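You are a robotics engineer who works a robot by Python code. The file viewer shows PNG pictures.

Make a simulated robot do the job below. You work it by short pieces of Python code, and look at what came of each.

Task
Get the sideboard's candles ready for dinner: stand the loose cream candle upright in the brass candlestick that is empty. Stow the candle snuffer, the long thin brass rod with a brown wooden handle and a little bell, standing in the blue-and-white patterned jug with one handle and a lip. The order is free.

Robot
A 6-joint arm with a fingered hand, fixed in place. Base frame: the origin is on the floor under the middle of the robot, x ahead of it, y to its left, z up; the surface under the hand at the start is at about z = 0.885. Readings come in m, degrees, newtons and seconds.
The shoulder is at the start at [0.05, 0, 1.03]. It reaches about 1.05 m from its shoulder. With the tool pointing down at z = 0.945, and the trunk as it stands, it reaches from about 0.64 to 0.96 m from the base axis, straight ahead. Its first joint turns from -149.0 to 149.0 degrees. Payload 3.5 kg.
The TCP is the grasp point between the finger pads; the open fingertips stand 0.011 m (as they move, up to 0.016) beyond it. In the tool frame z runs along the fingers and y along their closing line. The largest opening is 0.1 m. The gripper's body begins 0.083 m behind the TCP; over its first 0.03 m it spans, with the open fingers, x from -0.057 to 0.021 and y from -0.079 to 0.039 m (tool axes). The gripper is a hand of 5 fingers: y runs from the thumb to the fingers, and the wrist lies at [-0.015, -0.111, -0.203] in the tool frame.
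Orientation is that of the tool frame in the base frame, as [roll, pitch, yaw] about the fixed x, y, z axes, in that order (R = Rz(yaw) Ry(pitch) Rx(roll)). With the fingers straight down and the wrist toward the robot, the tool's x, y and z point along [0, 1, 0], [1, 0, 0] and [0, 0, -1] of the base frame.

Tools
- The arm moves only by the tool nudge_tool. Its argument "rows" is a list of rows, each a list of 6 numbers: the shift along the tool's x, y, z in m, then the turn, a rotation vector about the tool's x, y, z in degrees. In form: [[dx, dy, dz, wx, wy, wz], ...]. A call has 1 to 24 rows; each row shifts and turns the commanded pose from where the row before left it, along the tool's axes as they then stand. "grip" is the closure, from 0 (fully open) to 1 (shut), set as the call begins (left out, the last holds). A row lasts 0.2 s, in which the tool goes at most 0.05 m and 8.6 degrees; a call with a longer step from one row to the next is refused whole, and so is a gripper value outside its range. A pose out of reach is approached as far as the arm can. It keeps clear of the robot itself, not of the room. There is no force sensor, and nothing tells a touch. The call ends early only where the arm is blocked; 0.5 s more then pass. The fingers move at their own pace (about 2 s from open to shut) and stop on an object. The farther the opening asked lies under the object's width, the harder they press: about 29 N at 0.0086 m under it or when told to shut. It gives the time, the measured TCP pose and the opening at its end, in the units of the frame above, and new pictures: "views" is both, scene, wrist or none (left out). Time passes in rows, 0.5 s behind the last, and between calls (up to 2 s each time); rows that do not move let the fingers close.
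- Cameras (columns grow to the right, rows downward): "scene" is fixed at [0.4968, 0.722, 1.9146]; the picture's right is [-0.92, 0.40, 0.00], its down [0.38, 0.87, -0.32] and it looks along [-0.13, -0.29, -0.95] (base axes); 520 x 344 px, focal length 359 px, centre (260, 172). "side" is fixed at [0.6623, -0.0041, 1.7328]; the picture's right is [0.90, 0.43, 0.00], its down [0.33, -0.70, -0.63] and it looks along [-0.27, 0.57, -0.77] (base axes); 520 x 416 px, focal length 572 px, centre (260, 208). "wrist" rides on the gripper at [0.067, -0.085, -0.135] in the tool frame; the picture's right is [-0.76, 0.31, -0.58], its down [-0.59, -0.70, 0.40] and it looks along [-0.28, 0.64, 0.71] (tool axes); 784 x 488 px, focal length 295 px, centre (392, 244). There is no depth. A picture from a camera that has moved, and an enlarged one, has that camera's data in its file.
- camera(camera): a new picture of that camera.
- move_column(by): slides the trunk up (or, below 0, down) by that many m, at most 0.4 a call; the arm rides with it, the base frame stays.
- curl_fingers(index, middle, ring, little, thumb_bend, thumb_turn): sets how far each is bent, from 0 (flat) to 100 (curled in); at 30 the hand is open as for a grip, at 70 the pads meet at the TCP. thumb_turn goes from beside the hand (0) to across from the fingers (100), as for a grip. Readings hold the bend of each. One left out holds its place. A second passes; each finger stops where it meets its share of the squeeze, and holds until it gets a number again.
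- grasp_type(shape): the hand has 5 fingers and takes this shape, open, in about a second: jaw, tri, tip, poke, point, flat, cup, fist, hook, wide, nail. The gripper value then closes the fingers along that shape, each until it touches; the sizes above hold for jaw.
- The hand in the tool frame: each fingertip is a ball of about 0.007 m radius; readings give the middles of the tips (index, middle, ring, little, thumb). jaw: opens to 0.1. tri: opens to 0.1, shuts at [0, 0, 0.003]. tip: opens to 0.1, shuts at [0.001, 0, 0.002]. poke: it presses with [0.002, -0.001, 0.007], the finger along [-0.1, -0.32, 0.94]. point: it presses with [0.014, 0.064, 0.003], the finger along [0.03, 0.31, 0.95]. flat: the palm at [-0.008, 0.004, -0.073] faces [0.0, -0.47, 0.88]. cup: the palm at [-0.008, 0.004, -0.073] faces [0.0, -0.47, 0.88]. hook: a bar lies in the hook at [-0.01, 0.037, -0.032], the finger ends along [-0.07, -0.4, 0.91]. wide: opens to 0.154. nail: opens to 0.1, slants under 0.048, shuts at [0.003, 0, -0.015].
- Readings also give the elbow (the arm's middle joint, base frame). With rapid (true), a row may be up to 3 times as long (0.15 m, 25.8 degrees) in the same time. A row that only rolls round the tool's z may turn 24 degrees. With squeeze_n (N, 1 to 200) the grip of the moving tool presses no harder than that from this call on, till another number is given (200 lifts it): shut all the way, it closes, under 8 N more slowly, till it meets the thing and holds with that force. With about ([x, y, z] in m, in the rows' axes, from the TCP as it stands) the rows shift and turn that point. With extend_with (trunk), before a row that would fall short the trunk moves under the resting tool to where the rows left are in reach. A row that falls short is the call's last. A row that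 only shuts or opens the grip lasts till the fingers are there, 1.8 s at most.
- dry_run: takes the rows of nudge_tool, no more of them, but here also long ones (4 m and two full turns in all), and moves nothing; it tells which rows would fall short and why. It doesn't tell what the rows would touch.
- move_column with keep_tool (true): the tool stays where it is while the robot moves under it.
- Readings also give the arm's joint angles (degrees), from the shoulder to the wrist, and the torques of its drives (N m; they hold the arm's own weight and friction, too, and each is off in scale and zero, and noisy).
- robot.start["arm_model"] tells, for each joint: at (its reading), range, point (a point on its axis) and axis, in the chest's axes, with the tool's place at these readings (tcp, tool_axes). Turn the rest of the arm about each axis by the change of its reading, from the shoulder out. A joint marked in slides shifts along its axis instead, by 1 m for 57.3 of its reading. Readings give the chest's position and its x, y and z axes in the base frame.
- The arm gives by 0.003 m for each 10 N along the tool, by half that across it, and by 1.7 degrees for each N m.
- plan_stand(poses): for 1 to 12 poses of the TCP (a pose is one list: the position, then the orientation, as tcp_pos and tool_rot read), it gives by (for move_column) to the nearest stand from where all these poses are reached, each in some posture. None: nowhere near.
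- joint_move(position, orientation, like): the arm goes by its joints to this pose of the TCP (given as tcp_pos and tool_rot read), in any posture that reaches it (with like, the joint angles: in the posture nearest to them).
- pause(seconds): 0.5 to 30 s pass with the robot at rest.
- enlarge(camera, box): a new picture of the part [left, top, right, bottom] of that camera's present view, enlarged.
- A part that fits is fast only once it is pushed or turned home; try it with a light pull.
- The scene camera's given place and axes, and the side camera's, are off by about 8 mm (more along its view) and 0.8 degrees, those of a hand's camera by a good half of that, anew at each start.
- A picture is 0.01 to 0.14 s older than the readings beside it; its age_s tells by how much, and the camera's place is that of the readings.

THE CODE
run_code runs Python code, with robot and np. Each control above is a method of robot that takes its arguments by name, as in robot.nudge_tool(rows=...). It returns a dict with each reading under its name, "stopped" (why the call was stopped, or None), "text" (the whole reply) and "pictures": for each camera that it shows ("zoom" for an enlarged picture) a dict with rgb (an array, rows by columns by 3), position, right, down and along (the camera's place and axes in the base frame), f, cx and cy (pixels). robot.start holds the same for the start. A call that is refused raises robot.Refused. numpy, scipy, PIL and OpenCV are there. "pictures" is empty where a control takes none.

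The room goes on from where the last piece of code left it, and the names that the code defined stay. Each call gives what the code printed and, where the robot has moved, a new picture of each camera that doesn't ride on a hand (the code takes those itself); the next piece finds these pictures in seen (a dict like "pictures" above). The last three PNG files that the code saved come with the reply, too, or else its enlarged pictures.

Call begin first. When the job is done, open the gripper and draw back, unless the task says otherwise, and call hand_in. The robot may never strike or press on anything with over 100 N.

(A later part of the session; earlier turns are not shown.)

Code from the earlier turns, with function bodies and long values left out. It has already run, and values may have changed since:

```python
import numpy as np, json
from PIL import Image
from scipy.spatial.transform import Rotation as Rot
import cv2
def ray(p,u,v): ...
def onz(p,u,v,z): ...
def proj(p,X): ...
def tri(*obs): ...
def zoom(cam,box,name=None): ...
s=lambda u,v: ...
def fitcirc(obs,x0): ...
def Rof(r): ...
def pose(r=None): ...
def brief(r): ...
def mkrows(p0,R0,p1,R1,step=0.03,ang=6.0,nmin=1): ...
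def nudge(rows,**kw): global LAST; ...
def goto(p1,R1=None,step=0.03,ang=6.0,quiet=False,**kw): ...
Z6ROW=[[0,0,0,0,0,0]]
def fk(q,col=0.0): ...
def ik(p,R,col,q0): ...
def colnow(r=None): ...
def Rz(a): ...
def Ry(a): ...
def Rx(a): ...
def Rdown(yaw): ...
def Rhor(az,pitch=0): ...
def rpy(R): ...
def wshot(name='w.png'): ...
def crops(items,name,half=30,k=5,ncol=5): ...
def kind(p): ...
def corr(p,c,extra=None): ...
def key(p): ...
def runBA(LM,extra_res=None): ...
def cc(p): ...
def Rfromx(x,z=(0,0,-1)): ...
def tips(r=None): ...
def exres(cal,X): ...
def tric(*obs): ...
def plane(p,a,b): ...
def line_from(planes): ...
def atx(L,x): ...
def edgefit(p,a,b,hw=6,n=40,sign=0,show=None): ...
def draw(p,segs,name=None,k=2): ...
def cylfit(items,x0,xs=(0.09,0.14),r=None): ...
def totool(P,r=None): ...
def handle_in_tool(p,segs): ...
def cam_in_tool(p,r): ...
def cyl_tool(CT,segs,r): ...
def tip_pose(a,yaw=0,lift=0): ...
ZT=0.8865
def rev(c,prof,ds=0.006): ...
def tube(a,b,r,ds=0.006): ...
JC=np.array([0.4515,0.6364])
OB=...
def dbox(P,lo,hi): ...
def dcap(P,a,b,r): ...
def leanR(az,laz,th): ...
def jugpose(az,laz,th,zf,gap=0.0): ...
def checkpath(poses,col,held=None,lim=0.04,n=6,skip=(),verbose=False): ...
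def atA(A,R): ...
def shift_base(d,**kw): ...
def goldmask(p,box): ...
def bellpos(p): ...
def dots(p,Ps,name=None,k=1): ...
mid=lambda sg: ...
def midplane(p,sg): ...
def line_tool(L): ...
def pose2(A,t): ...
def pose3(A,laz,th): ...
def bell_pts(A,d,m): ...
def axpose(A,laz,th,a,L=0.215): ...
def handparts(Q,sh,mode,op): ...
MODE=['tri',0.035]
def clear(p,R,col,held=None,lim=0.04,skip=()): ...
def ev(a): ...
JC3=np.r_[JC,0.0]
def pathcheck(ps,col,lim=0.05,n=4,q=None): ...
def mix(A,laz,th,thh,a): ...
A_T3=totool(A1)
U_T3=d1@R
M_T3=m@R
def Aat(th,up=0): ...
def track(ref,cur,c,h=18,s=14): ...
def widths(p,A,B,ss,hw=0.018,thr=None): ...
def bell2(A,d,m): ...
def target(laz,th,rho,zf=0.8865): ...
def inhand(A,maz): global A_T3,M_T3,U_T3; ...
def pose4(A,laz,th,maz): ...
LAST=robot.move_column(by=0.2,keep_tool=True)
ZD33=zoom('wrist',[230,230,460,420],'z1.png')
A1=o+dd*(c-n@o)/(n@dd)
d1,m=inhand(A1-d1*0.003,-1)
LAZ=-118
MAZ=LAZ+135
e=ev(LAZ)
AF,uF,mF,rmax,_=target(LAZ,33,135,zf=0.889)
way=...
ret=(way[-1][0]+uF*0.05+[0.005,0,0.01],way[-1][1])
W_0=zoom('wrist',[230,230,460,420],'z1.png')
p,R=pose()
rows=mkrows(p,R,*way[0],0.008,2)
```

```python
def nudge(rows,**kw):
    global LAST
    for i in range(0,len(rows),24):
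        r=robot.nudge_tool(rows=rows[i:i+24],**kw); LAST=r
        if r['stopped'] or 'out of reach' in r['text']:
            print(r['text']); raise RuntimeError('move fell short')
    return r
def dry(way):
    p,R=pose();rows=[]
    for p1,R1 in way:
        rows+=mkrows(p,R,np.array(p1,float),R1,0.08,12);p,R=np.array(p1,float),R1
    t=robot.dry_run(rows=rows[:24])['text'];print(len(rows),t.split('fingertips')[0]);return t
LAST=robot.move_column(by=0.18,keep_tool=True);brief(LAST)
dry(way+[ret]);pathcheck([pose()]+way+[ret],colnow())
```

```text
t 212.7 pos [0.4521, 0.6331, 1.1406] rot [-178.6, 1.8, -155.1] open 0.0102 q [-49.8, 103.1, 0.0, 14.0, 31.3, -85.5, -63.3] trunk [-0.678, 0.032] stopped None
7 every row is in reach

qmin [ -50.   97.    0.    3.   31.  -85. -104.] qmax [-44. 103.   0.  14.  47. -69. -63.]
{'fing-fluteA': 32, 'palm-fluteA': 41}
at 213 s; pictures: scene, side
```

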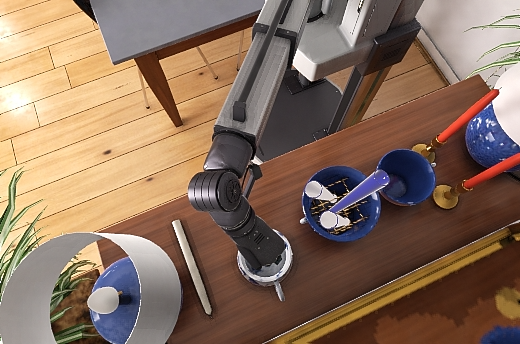

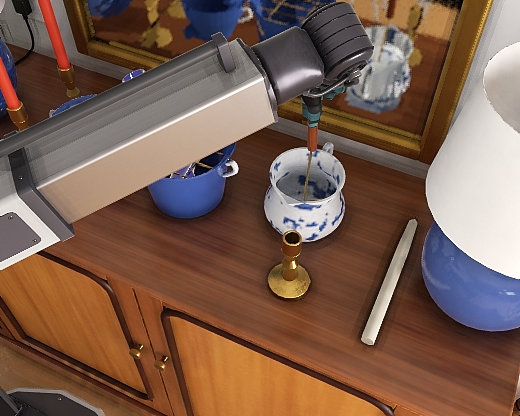

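```python
for p_,R_ in way: goto(p_,R_,step=0.008,ang=2)
print(LAST['fingertips'],LAST['joint torques'])
W_0=zoom('wrist',[230,230,460,420],'z1.png');S0=zoom('scene',[225,200,310,290],'z2.png');K0=zoom('side',[240,120,360,250],'z3.png')
print(track(ZD33,W_0,(200,289)),track(ZD33,W_0,(345,250)))
```

```text
t 214.6 pos [0.4378, 0.6133, 1.1372] rot [178.6, 9.0, -145.1] open 0.0099 q [-48.8, 103.0, 0.0, 12.0, 35.2, -84.9, -76.7] trunk [-0.678, 0.032] stopped None
t 216.6 pos [0.4205, 0.5738, 1.1173] rot [175.8, 20.7, -138.4] open 0.0126 q [-46.8, 101.4, 0.0, 7.9, 40.1, -79.6, -92.3] trunk [-0.678, 0.032] stopped None
t 218.2 pos [0.4046, 0.5488, 1.0895] rot [170.3, 31.6, -140.6] open 0.0127 q [-45.0, 97.3, 0.0, 3.8, 47.4, -69.3, -104.2] trunk [-0.678, 0.032] stopped None
[[0.0077, 0.0099, 0.0026], [-0.0096, 0.011, 0.0041], [-0.0222, -0.0191, -0.0553], [-0.0317, -0.0171, -0.0626], [-0.0007, -0.0127, 0.0024]] [1.14, 17.36, -0.08, 6.53, 0.99, 0.51, -0.09]
[-14 -14] [-11.1  -8.1]
at 218 s; pictures: scene, side, z1.png, z2.png, z3.png
```

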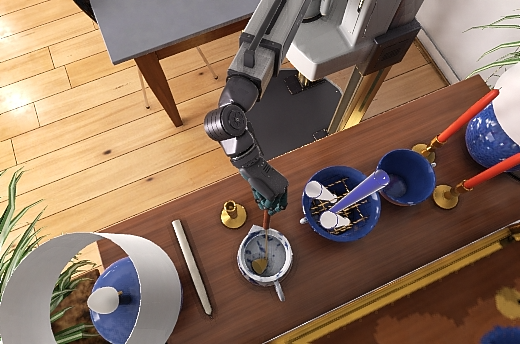

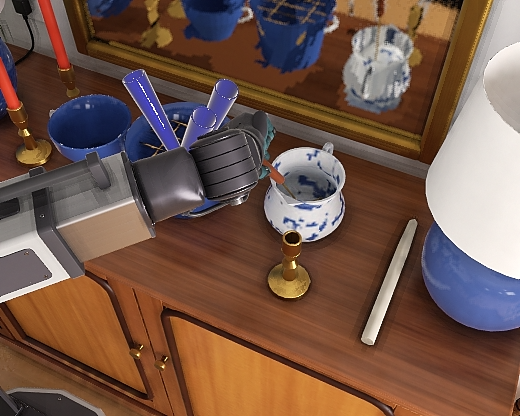

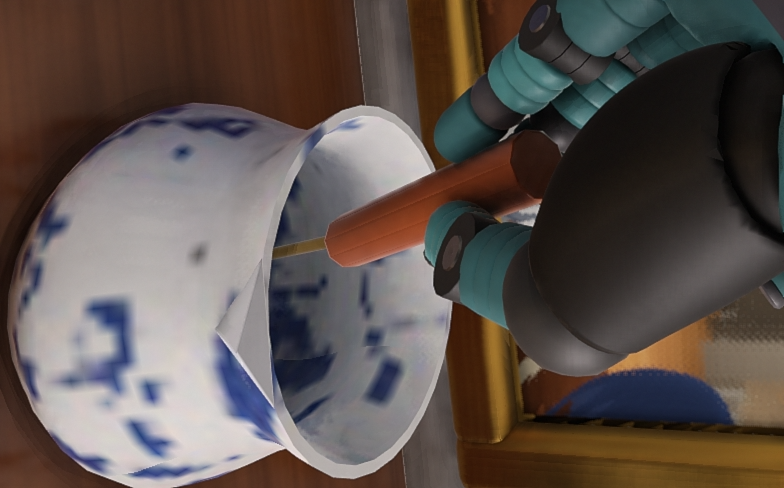

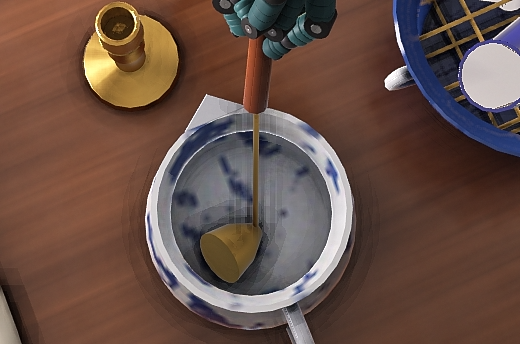

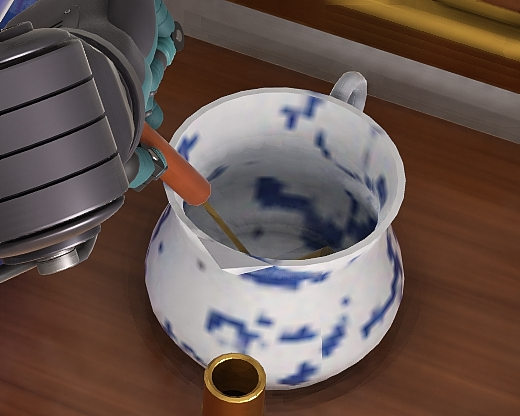

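```python
def state(S,a1,j1,K,k1,k2,maz):
    L=line_from([plane(S,a1,j1),plane(K,k1,k2)]);u=L[1]*np.sign(L[1][2]);n,c=plane(K,k1,k2);o,dd=ray(cc(S),*a1);A=o+dd*(c-n@o)/(n@dd)
    print('A',A,'lean',np.degrees(np.arccos(u[2])),'az',np.degrees(np.arctan2(u[1],u[0])),'r at rim',np.linalg.norm((A+u*(1.002-A[2])/u[2])[:2]-JC))
    m=Rot.align_vectors([u],[[0,0,1]])[0].as_matrix()@ev(maz);B=bell2(A-u*0.003,u,m);print('low',B[:,2].min(),'rmax',np.linalg.norm(B[:,:2]-JC,axis=1).max(),'TCP dist',np.linalg.norm(pose()[0]-A));return A,u,B
A1,u1,B=state(S0,(256,229),(256,110),K0,(204,201),(248,255),17)
dots(S0,B,'c.png',k=3);print(tric((S0,256,108),(K0,201,197),(W_0,338,242)))
```

```text
A [0.4492 0.6431 0.8987] lean 26.902093692676505 az -112.49874389847066 r at rim 0.047299851851284866
low 0.886494325666173 rmax 0.045375282415725145 TCP dist 0.2174383203589022
(array([0.4253, 0.5829, 1.0263]), [0.0011, 0.0012, 0.0006])
at 218 s; pictures: c.png
```

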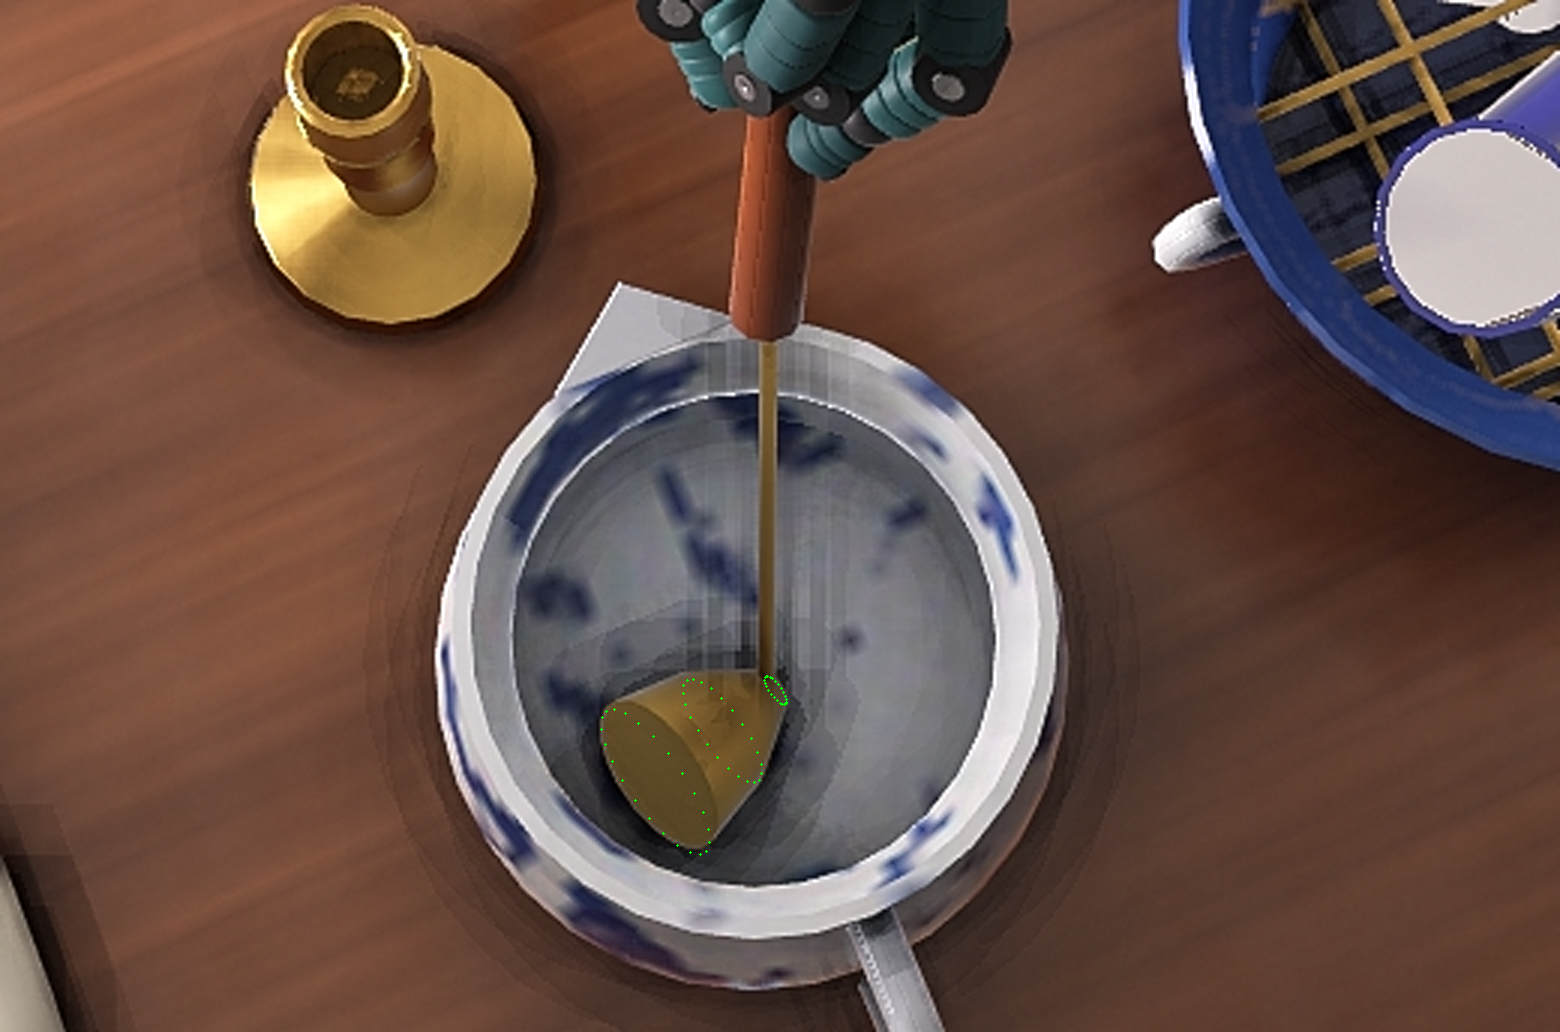

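```python
p0,R0=pose();LAZ=-116;e=ev(LAZ);hx=np.array([-e[1],e[0],0])
bc=(232,252);Sprev=S0
for i in range(4):
    p,R=pose()
    r=nudge([[*map(float,R.T@(e*0.001+np.array([0,0,-0.003]))),*map(float,R.T@hx*2.0)]])
    S=zoom('scene',[225,200,310,290],'z2.png');Z=zoom('wrist',[230,230,460,420],'z1.png')
    b=track(Sprev,S,bc,30);bc=(int(bc[0]+round(b[0])),int(bc[1]+round(b[1])));Sprev=S
    print(r['tcp_pos'],'bell',b,'inhand',track(W_0,Z,(334,242)),r['joint torques'])
    if r['joint torques'][1]<15: break
K=zoom('side',[240,120,360,250],'z3.png')
```

```text
[0.4051, 0.5475, 1.0861] bell [-0.8  7.1] inhand [-0.4 -1.3] [1.42, 17.37, 0.04, 5.92, 0.95, 0.38, -0.04]
[0.4039, 0.5467, 1.0833] bell [-0.3  4.8] inhand [-2.2 -1. ] [0.76, 17.8, -0.01, 4.45, 0.91, 0.41, -0.02]
[0.4039, 0.5468, 1.0811] bell [1.2 2.5] inhand [-4.7 -1.1] [1.82, 16.94, 0.05, 4.79, 1.02, 0.52, -0.07]
[0.4035, 0.5453, 1.0777] bell [0.5 3.7] inhand [-6.9 -2.1] [1.35, 17.34, -0.03, 3.74, 0.92, 0.38, -0.01]
at 221 s; pictures: scene, side, z2.png, z1.png, z3.png
```

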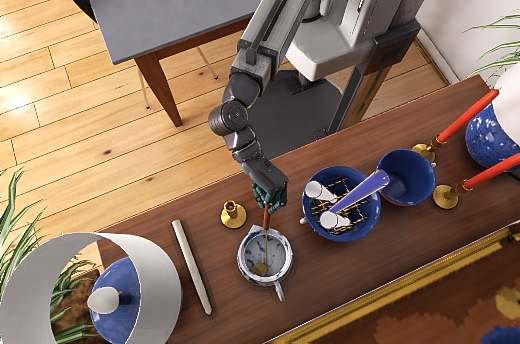

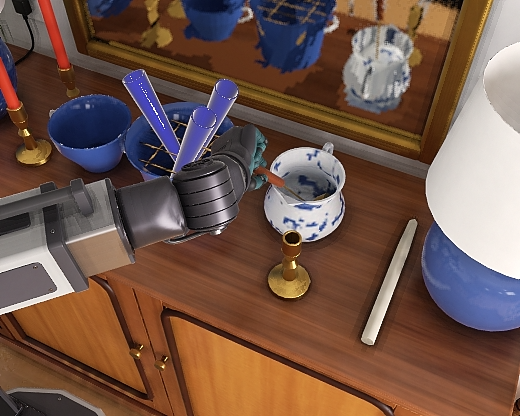

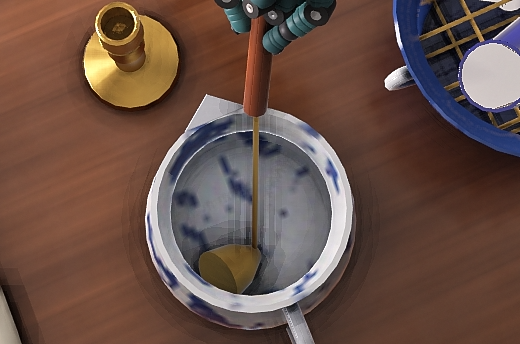

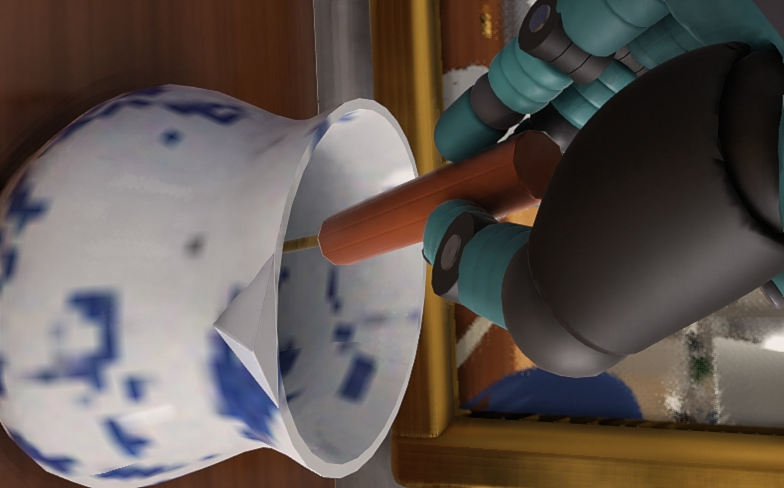

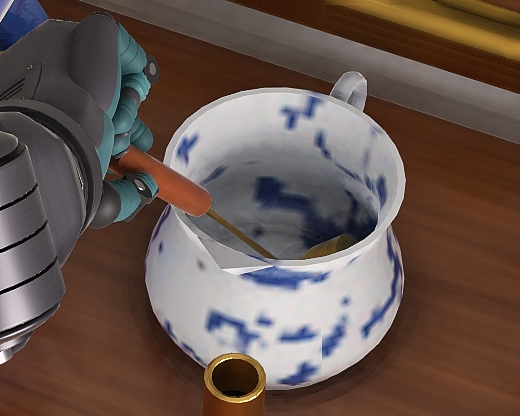

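```python
A1,u1,B=state(S,(255,249),(255,112),K,(207,210),(274,257),20)
J1=tric((S,256,110),(K,202,206),(Z,331,240));print(J1,np.linalg.norm(J1[0][:2]-JC))
dots(S,B,'c.png',k=2)
```

```text
A [0.4557 0.6559 0.9025] lean 34.16272088457144 az -112.90504604545978 r at rim 0.04809655373809203
low 0.8923708993661238 rmax 0.05957659573847895 TCP dist 0.21365108346831332
(array([0.4254, 0.5832, 1.0187]), [0.0013, 0.0015, 0.0004]) 0.05925748897818732
at 221 s; pictures: c.png
```

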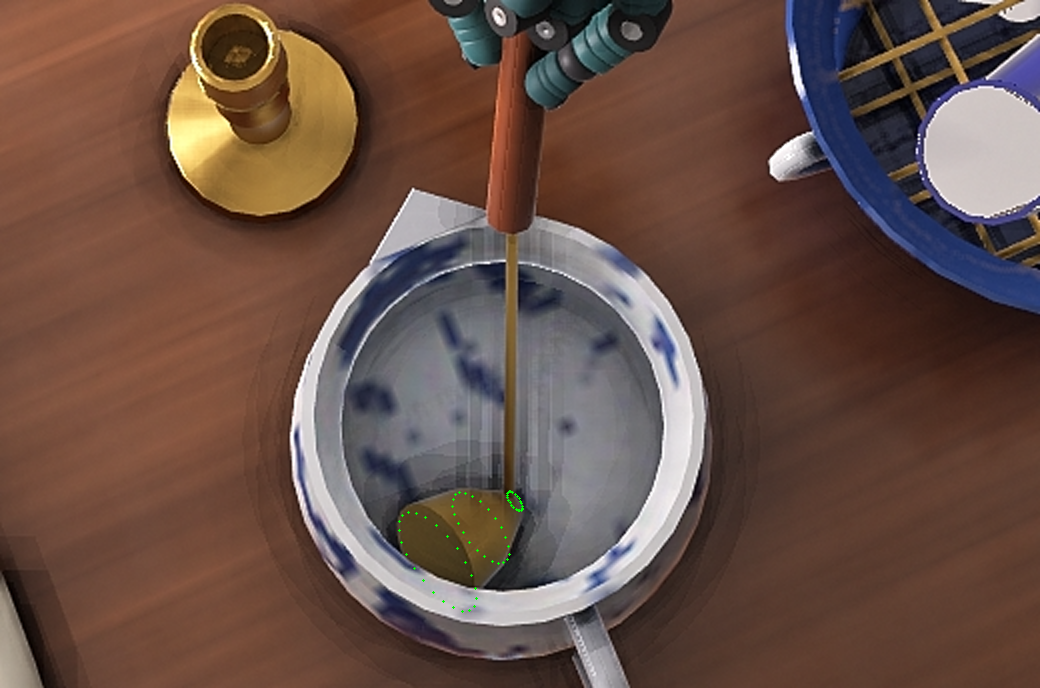

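```python
p,R=pose()
r=nudge([[*map(float,R.T@np.array([0,0,-0.0005])),*map(float,R.T@hx*1.1)]]*2,about=totool(A1).tolist());print(r['tcp_pos'],r['joint torques'])
S1=zoom('scene',[225,200,310,290],'z0.png')
r=nudge(Z6ROW*4,grip=0.86);print(r['opening'],r['fingertips'])
LAST=robot.pause(seconds=2)
S2=zoom('scene',[225,200,310,290],'z1.png');K2=zoom('side',[240,120,360,250],'z2.png');Z=zoom('wrist',[230,230,460,420],'z3.png')
```

```text
[0.3997, 0.539, 1.0704] [1.79, 17.1, -0.01, 2.79, 0.92, 0.34, -0.02]
0.0141 [[0.0082, 0.0111, 0.0027], [-0.0094, 0.0129, 0.0038], [-0.0231, -0.0187, -0.0541], [-0.0317, -0.0171, -0.0626], [0.0007, -0.0156, 0.0017]]
at 225 s; pictures: scene, side, z1.png, z2.png, z3.png
```

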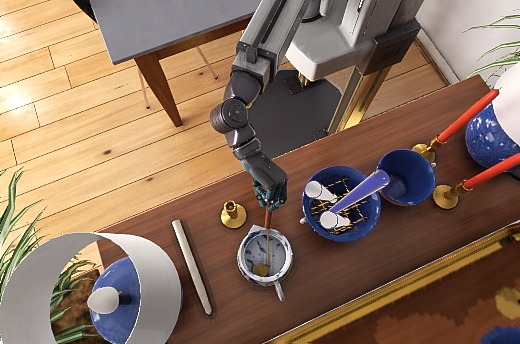

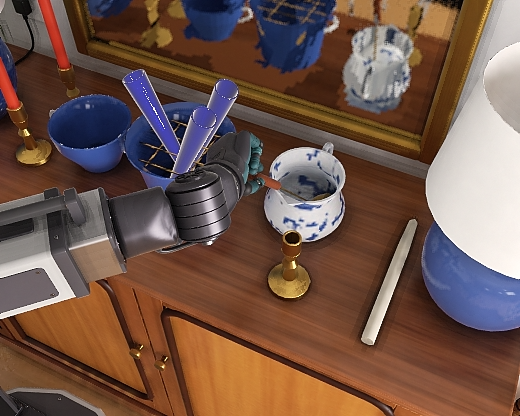

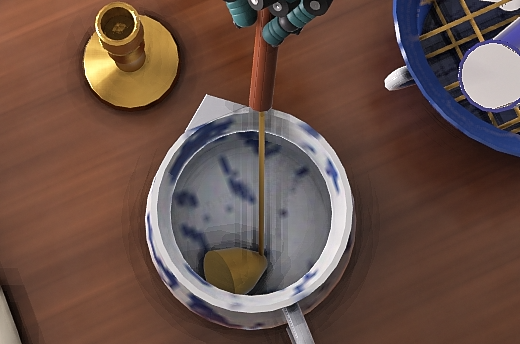

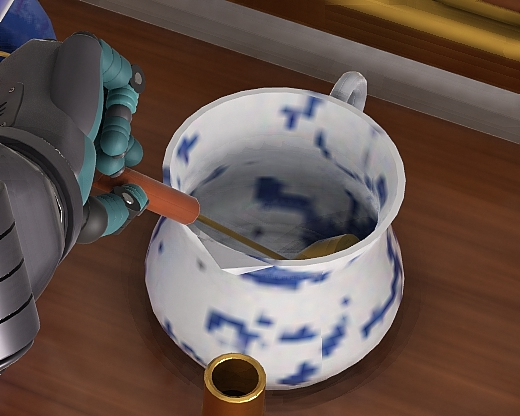

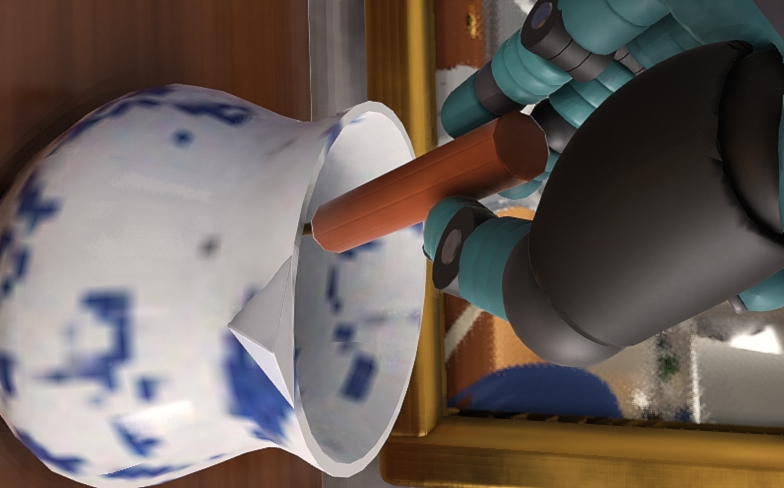

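```python
for g in (0.78,0.66):
    r=nudge(Z6ROW*4,grip=g);print(r['opening'])
S3=zoom('scene',[225,200,310,290],'z0.png');Z=zoom('wrist',[230,230,460,420],'z1.png')
p,R=pose();MODE[:]=['tri',0.035]
way=[(p-R[:,2]*0.02+[0,0,0.008],R),(p-R[:,2]*0.04+[0.005,0,0.05],R)]
pathcheck([pose()]+way,colnow());dry(way)
for p_,R_ in way: goto(p_,R_,step=0.006)
S4=zoom('scene',[225,180,310,290],'z2.png');Z=zoom('wrist',[130,200,460,420],'z3.png')
```

```text
0.0192
0.0337
qmin [ -44.   93.    0.    1.   53.  -67. -117.] qmax [ -43.  102.    0.    2.   56.  -61. -109.]
{'fing-fluteA': 17, 'palm-fluteA': 39}
2 every row is in reach

t 229.6 pos [0.393, 0.5267, 1.0944] rot [165.0, 40.9, -144.0] open 0.0337 q [-43.3, 95.6, 0.0, 0.9, 55.0, -63.2, -114.8] trunk [-0.678, 0.032] stopped None
t 231.9 pos [0.3906, 0.5167, 1.1494] rot [165.1, 40.9, -143.9] open 0.0337 q [-42.5, 102.0, 0.0, 0.9, 52.9, -67.6, -109.5] trunk [-0.678, 0.032] stopped None
at 232 s; pictures: scene, side, z1.png, z2.png, z3.png
```

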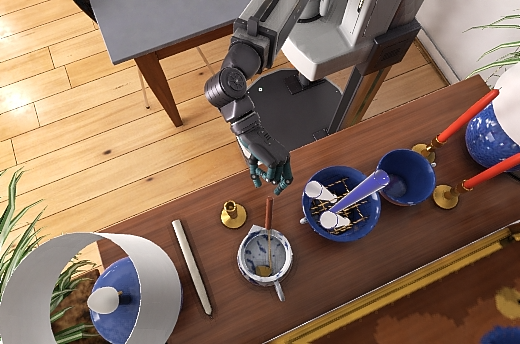

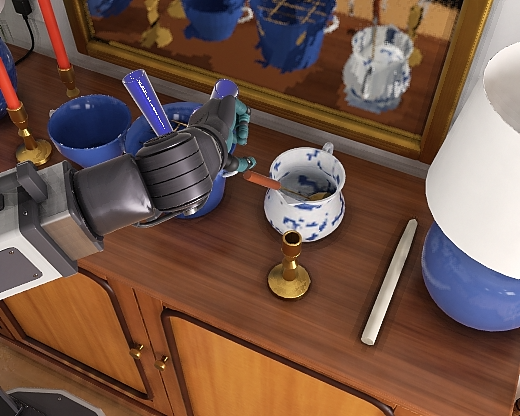

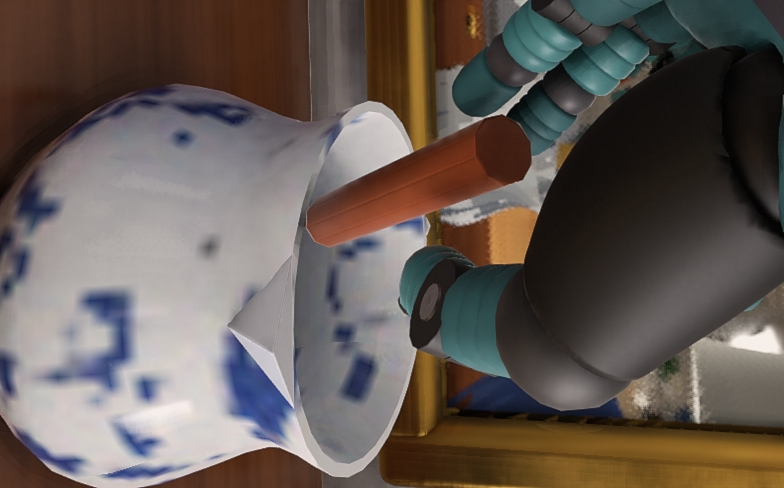

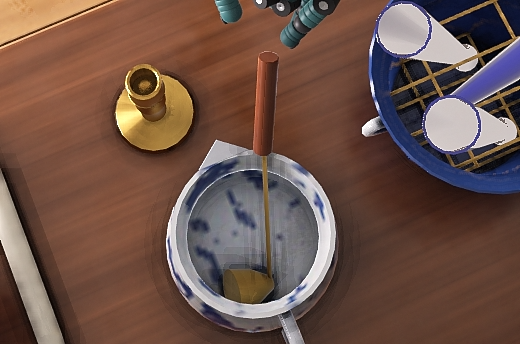

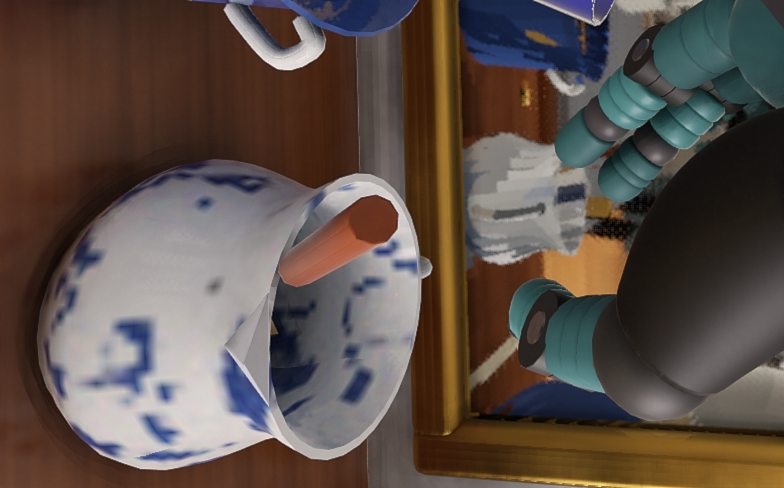

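```python
p,R=pose()
way=[([0.44,0.52,1.22],R),([0.47,0.47,1.23],Rdown(140)),([0.50,0.45,1.22],Rdown(90))]
pathcheck([pose()]+way,colnow());dry(way)
for p_,R_ in way: goto(p_,R_,step=0.025,ang=5)
S5=zoom('scene',[225,180,310,290],'z0.png')
LAST=robot.grasp_type(shape='jaw')
LAST=robot.pause(seconds=15)
S6=zoom('scene',[225,180,310,290],'z1.png');K6=zoom('side',[225,120,360,250],'z2.png');W13=wshot('w1.png')
print(track(S4,S5,(268,58)),track(S5,S6,(268,58)),track(S5,S6,(255,285)))
```

```text
qmin [ -52.  102.    0.    1.  -28.  -89. -109.] qmax [-39. 116.   0.   7.  53. -65.  46.]
{'fing-fluteA': 46}
15 every row is in reach

t 233.1 pos [0.4401, 0.5191, 1.2209] rot [165.1, 40.9, -143.8] open 0.0337 q [-39.0, 108.5, 0.0, 4.1, 52.8, -74.3, -106.2] trunk [-0.678, 0.032] stopped None
t 237.3 pos [0.4679, 0.4709, 1.2295] rot [-179.9, 0.0, 140.1] open 0.0337 q [-46.0, 115.7, 0.0, 5.5, 2.6, -78.8, -3.7] trunk [-0.678, 0.032] stopped None
t 239.9 pos [0.5012, 0.4486, 1.2205] rot [-179.8, 0.1, 90.0] open 0.0337 q [-51.6, 113.5, 0.0, 7.0, -28.1, -88.7, 46.0] trunk [-0.678, 0.032] stopped None
[-0.  -0.1] [-0. -0.] [-0.  -0.1]
at 256 s; pictures: scene, side, z1.png, z2.png, w1.png
```

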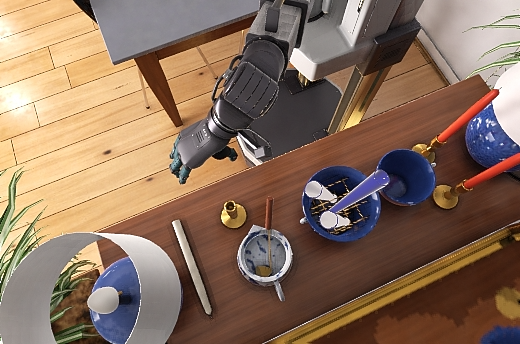

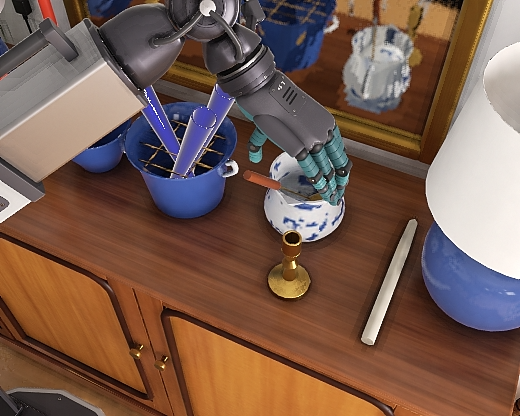

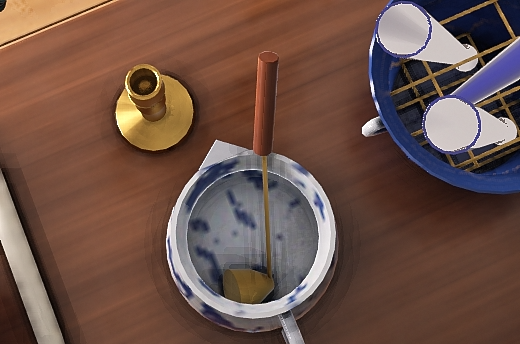

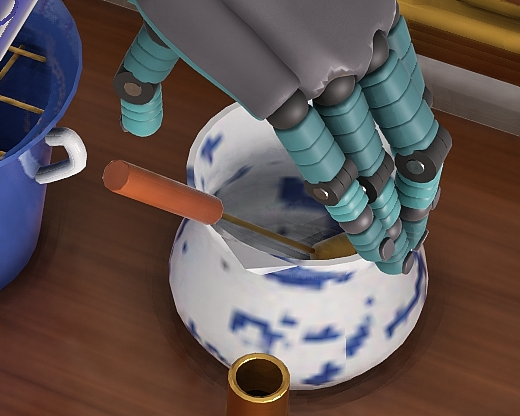

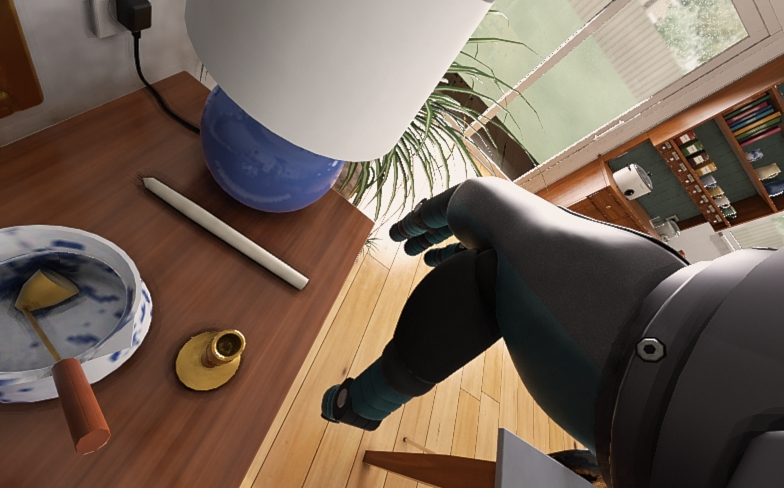

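```python
hs,e1=tric((S6,268,57),(K6,116,175),(W13,92,440));As,e2=tric((S6,270,278),(K6,312,251),(W13,23,307));print(hs,e1,As,e2,np.degrees(np.arccos((hs-As)[2]/np.linalg.norm(hs-As))))
OB['snuf']=tube(hs+(As-hs)*0.45,hs,0.008,0.004)
LC=(0.779,0.61)
OB['lamp']=rev(LC,[(0.06,ZT),(0.10,0.92),(0.112,0.97),(0.10,1.02),(0.04,1.08)]);OB['shade']=rev(LC,[(0.138,1.125),(0.115,1.315)])
Image.fromarray(np.hstack([dots(W13,OB['lamp'][::7])[:344,100:450],dots(seen['side'],OB['lamp'][::7])[72:,300:]])).resize((1140,688)).save('c.png')
MODE[:]=['tri',0.04]
RC=Rdown(90)
way=[([0.60,0.43,1.10],RC),([0.644,0.46,1.0],RC),([0.644,0.472,0.945],RC)]
pathcheck([pose()]+way+[([0.644,0.472,0.90],RC)],colnow(),lim=0.05);dry(way)
LAST=robot.grasp_type(shape='tri');r=nudge(Z6ROW*2,grip=0.58)
for p_,R_ in way[:2]: goto(p_,R_,step=0.02)
W14=wshot('w1.png');K7=zoom('side',[200,120,480,380],'z2.png')
```

```text
[0.392  0.5285 1.0797] [0.0006, 0.0012, 0.0017] [0.4502 0.6699 0.9026] [0.0018, 0.0022, 0.0035] 40.807508262691336
qmin [-52.  83.   0.   7. -29. -89.  44.] qmax [-43. 114.   0.  11. -25. -58.  54.]
{'fing-shade': 44, 'palm-shade': 23, 'fing-lamp': 32, 'fing-table': 1, 'thumb-table': 0, 'wrist-stick': 18, 'palm-lamp': 41, 'arm-stick': 28, 'fore-stick': 43, 'cam-stick': 47}
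5 every row is in reach

t 260.9 pos [0.6011, 0.43, 1.098] rot [180.0, -0.1, 90.1] open 0.0413 q [-43.0, 101.2, 0.0, 7.8, -25.0, -73.8, 44.2] trunk [-0.678, 0.032] stopped None
t 262.6 pos [0.6456, 0.4617, 1.0019] rot [-180.0, -0.1, 89.6] open 0.0413 q [-42.6, 91.9, 0.0, 10.2, -26.6, -65.6, 48.5] trunk [-0.678, 0.032] stopped None
at 263 s; pictures: scene, side, c.png, w1.png, z2.png
```

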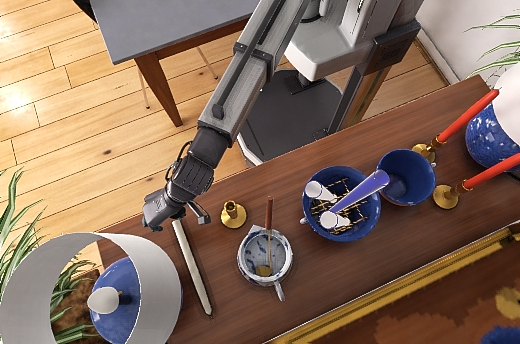

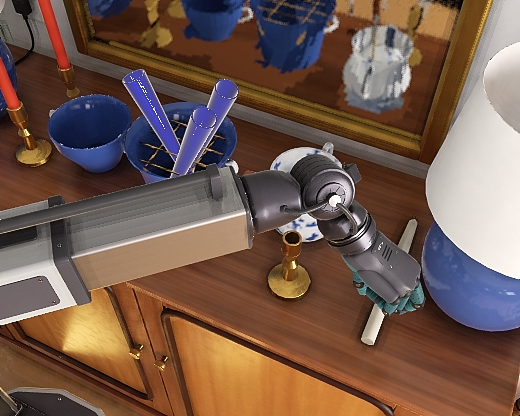

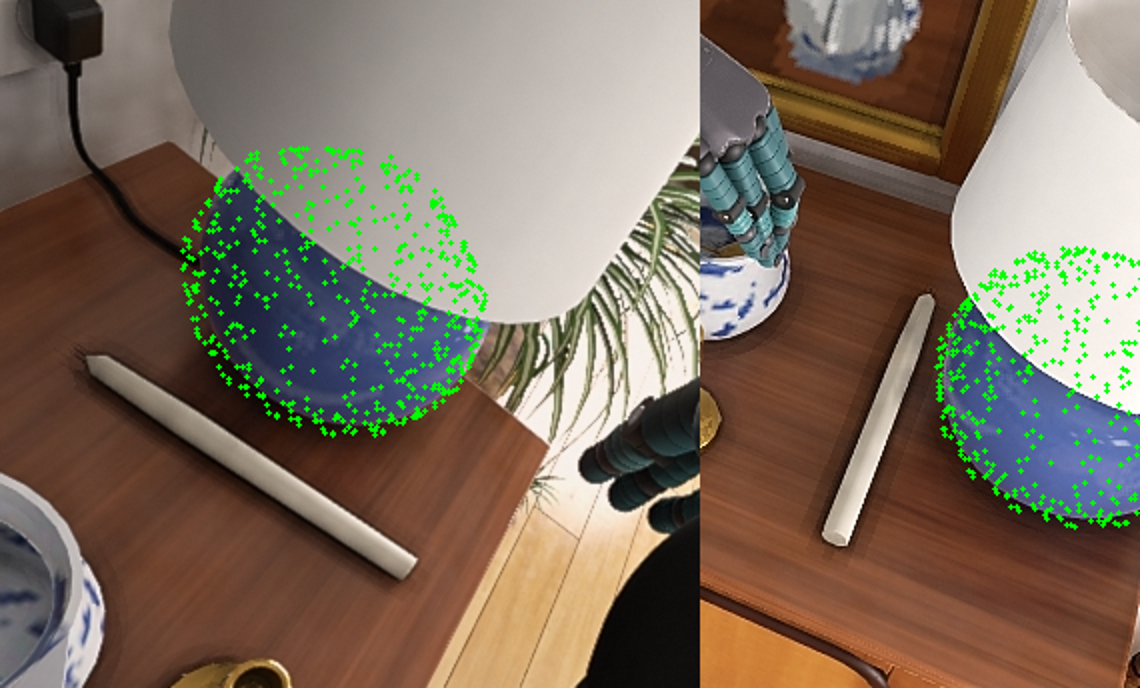

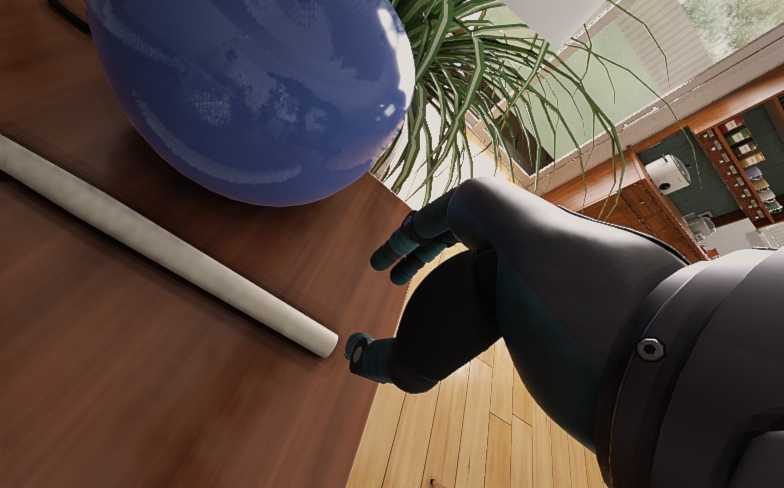

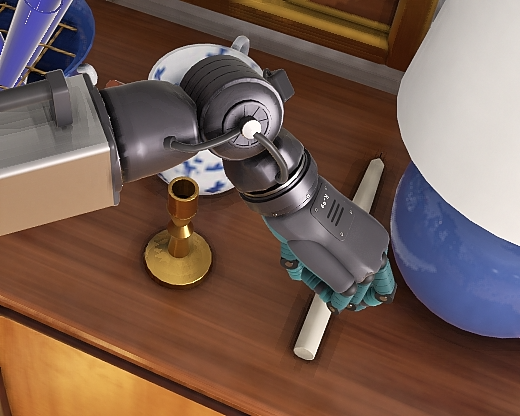

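```python
goto([0.644,0.472,0.945],RC,step=0.015)
goto([0.644,0.472,0.922],RC,step=0.006)
CB=[200,170,460,400]
ZW1=zoom('wrist',CB,'z1.png')
def cam_t(p): return cam_in_tool(cc(p),LAST)
def candle_tool(p,P0,d0,xr,r=0.0107,show=None,hw=0.005):
    """fit silhouette edges of the candle near the guessed axis (tool frame)"""
    C=cam_t(p);g=cv2.GaussianBlur(p['rgb'].astype(np.float32).sum(2),(0,0),0.8);segs=[]
    P0=np.array(P0,float);d0=np.array(d0,float)
    for sgn in (1,-1):
        pts=[]
        for x in xr:
            P=P0+d0*x;n=np.cross(d0,P-C['position']);n/=np.linalg.norm(n);o=np.linspace(r-hw,r+hw,101)
            uv=proj(C,P+sgn*o[:,None]*n).astype(np.float32)
            if uv.min()<0 or uv[:,0].max()>p['rgb'].shape[1]-1 or uv[:,1].max()>p['rgb'].shape[0]-1: continue
            S=cv2.remap(g,uv[None,:,0],uv[None,:,1],cv2.INTER_LINEAR)[0];G=np.gradient(cv2.GaussianBlur(S[None],(0,0),1.5)[0]);pts.append(uv[G.argmin()])
        pts=np.array(pts);vx,vy,x0,y0=cv2.fitLine(pts,cv2.DIST_L1,0,0.01,0.01).ravel();t=(pts-[x0,y0])@[vx,vy]
        segs.append((np.array([x0+vx*t[0],y0+vy*t[0]]),np.array([x0+vx*t[-1],y0+vy*t[-1]])))
    if show: draw(p,segs,show,k=1)
    return cyl_tool(C,segs,r),segs
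P0=totool([0.6443,0.472,0.897]);print(P0)
print(candle_tool(ZW1,P0,[1,0,0],np.linspace(0.0,0.075,30),show='c.png')[0])
K8=zoom('side',[200,150,480,380],'z2.png')
```

```text
t 263.8 pos [0.6442, 0.471, 0.9435] rot [-179.9, 0.0, 90.0] open 0.0413 q [-43.2, 87.0, 0.0, 10.6, -27.9, -61.3, 51.2] trunk [-0.678, 0.032] stopped None
t 265.0 pos [0.644, 0.4716, 0.9224] rot [-179.9, 0.0, 90.0] open 0.0413 q [-43.3, 85.1, 0.0, 10.6, -28.5, -59.6, 52.3] trunk [-0.678, 0.032] stopped None
[0.0004 0.0003 0.0254]
(array([0.    , 0.0016, 0.0282]), array([ 1.    ,  0.0041, -0.0056]))
at 265 s; pictures: scene, side, z1.png, c.png, z2.png
```

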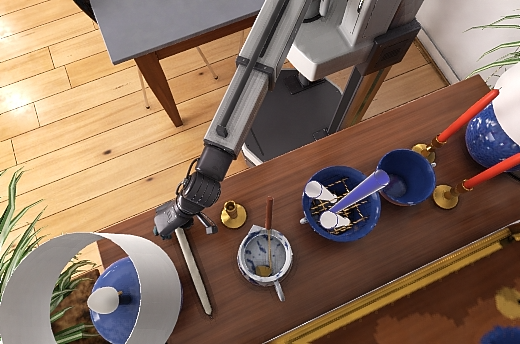

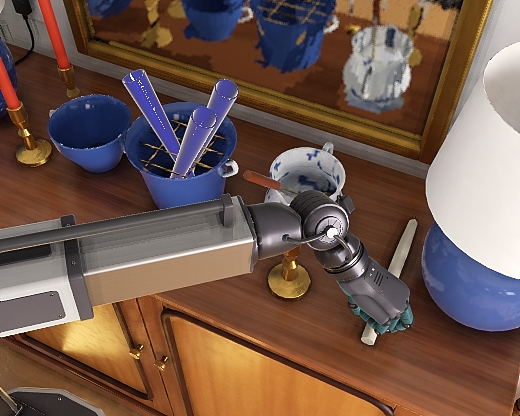

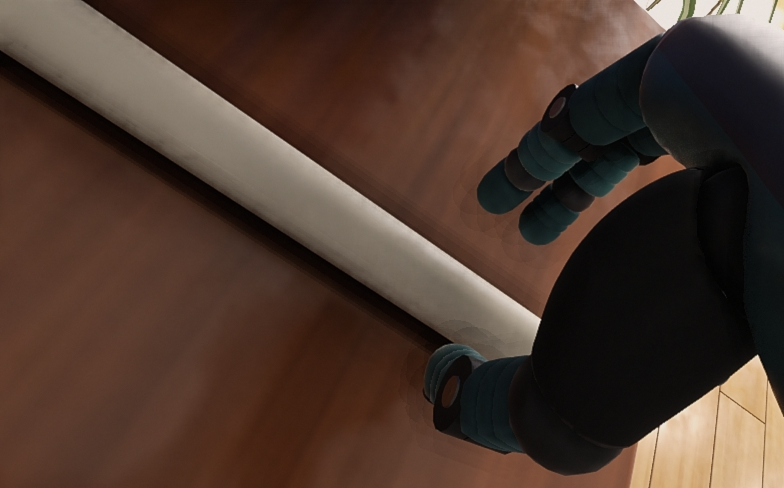

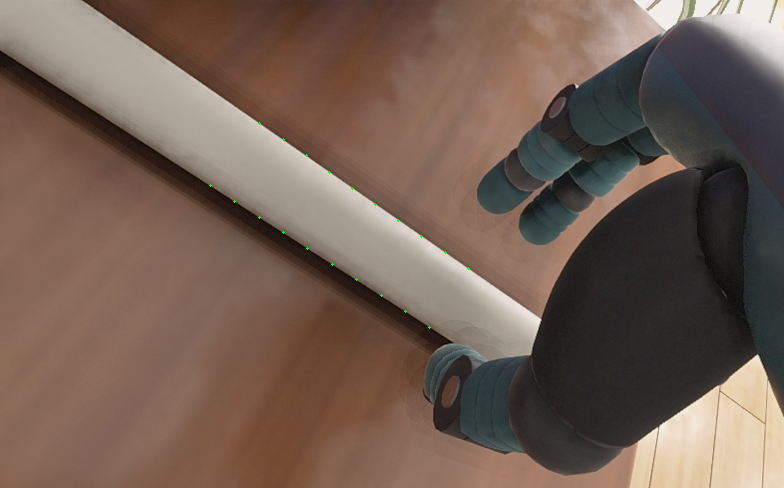

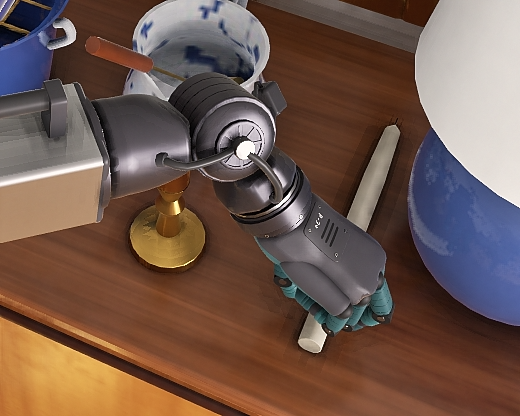

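```python
r=nudge([[0,0.0002,0.005,0,0,0]]*4);t0=r['joint torques'][1];print(r['tcp_pos'],r['joint torques'])
for i in range(8):
    r=nudge([[0,0,0.0012,0,0,0]]);print(r['tcp_pos'],r['joint torques'])
    if r['joint torques'][1]<t0-1.6: break
ZW2=zoom('wrist',CB,'z1.png')
print(candle_tool(ZW2,[0,0,0.0],[1,0,0],np.linspace(0.012,0.075,30),show='c.png')[0],r['fingertips'])
K8=zoom('side',[300,240,440,370],'z2.png')
```

```text
[0.6442, 0.4725, 0.9031] [1.49, 21.66, -0.01, -4.62, -0.52, 0.54, -0.07]
[0.6452, 0.4724, 0.9022] [1.33, 20.93, -0.1, -3.86, -0.54, 0.54, -0.05]
[0.6446, 0.4739, 0.9002] [0.87, 21.09, -0.03, -4.55, -0.56, 0.54, -0.04]
[0.6445, 0.472, 0.8994] [1.34, 21.01, -0.06, -4.65, -0.55, 0.54, -0.04]
[0.6445, 0.472, 0.8994] [1.23, 21.28, 0.01, -4.02, -0.5, 0.48, -0.08]
[0.6442, 0.472, 0.8978] [1.24, 19.3, -0.03, -2.86, -0.3, 0.32, -0.12]
(array([0.    , 0.0028, 0.0035]), array([ 1.    ,  0.0047, -0.0066])) [[0.0087, 0.0277, 0.0046], [-0.0085, 0.0279, 0.0038], [-0.0236, -0.0162, -0.0407], [-0.0336, -0.0159, -0.0488], [0.0, -0.0288, 0.004]]
at 269 s; pictures: scene, side, z1.png, c.png, z2.png
```

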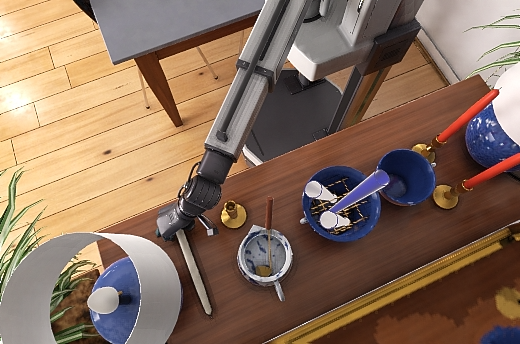

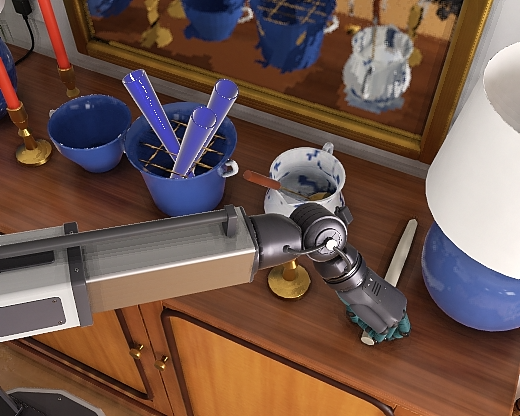

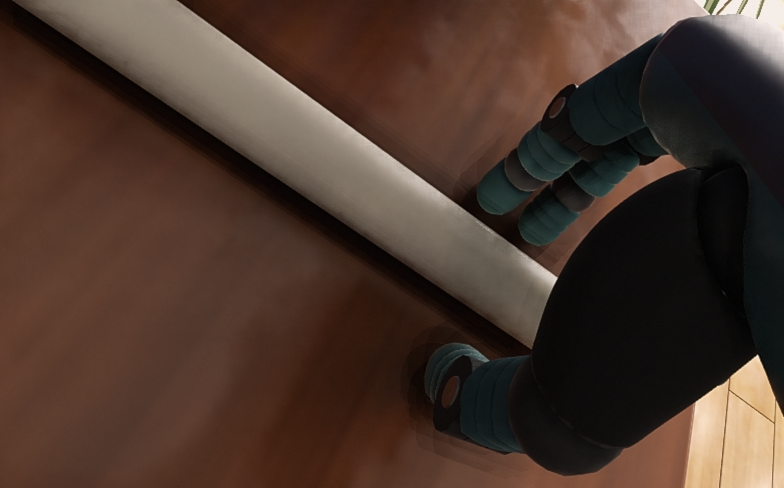

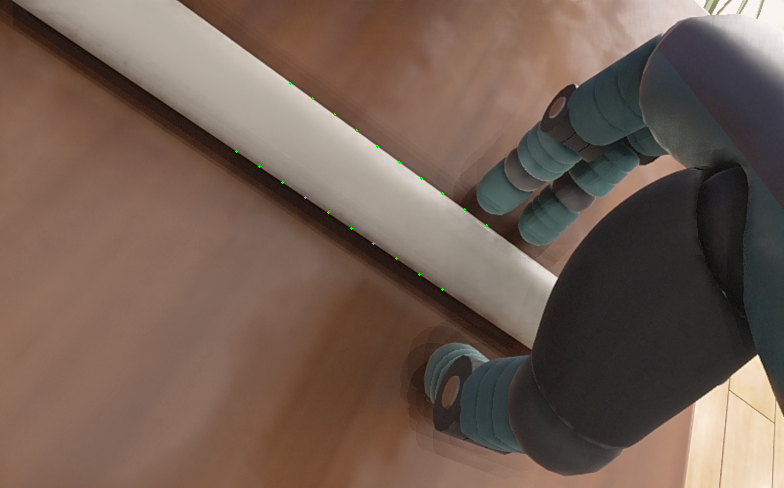

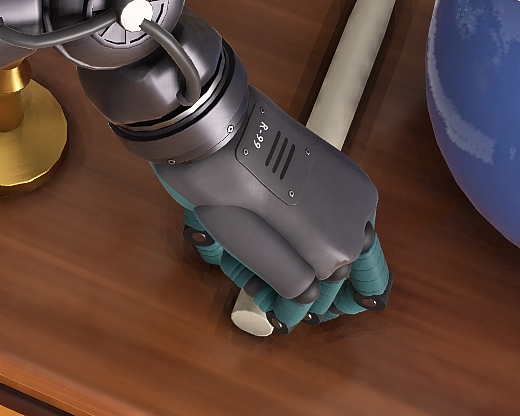

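```python
r=nudge([[0,0.0008,-0.003,0,0,0]]);print(r['tcp_pos'],r['joint torques'])
r=nudge(Z6ROW*2,grip=0.72)
XR=np.linspace(0.02,0.085,30)
Z=zoom('wrist',CB);print(candle_tool(Z,[0,0,0.003],[1,0,0],XR)[0],r['fingertips'])
r=nudge(Z6ROW*5,grip=0.9,squeeze_n=10);Z=zoom('wrist',CB,'z0.png');print(candle_tool(Z,[0,0,0.003],[1,0,0],XR)[0],r['opening'],r['fingertips'],r['joint torques'])
LAST=robot.pause(seconds=3);Z=zoom('wrist',CB,'z1.png');print(candle_tool(Z,[0,0,0.003],[1,0,0],XR,show='c.png')[0],LAST['opening'],LAST['fingertips'],LAST['joint torques'])
```

```text
[0.6449, 0.4723, 0.8988] [1.27, 21.05, -0.03, -4.47, -0.6, 0.55, -0.03]
(array([0.    , 0.0016, 0.005 ]), array([ 0.9999, -0.0044, -0.0144])) [[0.008, 0.0205, 0.0036], [-0.0087, 0.0197, 0.0033], [-0.0239, -0.0157, -0.0409], [-0.0328, -0.0159, -0.0487], [0.0002, -0.0205, 0.0017]]
(array([0.    , 0.0008, 0.0037]), array([ 1.    ,  0.0042, -0.0026])) 0.0181 [[0.0088, 0.016, 0.0043], [-0.0078, 0.015, 0.0044], [-0.0234, -0.0188, -0.0516], [-0.0317, -0.0179, -0.0611], [0.0001, -0.0149, 0.0018]] [1.28, 21.6, -0.08, -3.98, -0.51, 0.51, -0.08]
(array([0.    , 0.0007, 0.0039]), array([ 1.    ,  0.0048, -0.0029])) 0.0185 [[0.0088, 0.016, 0.0043], [-0.0086, 0.0146, 0.0029], [-0.0229, -0.0189, -0.0539], [-0.0317, -0.017, -0.0627], [-0.0001, -0.0157, 0.0019]] [1.4, 21.37, -0.07, -3.83, -0.55, 0.53, -0.07]
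at 276 s; pictures: scene, side, z0.png, z1.png, c.png
```

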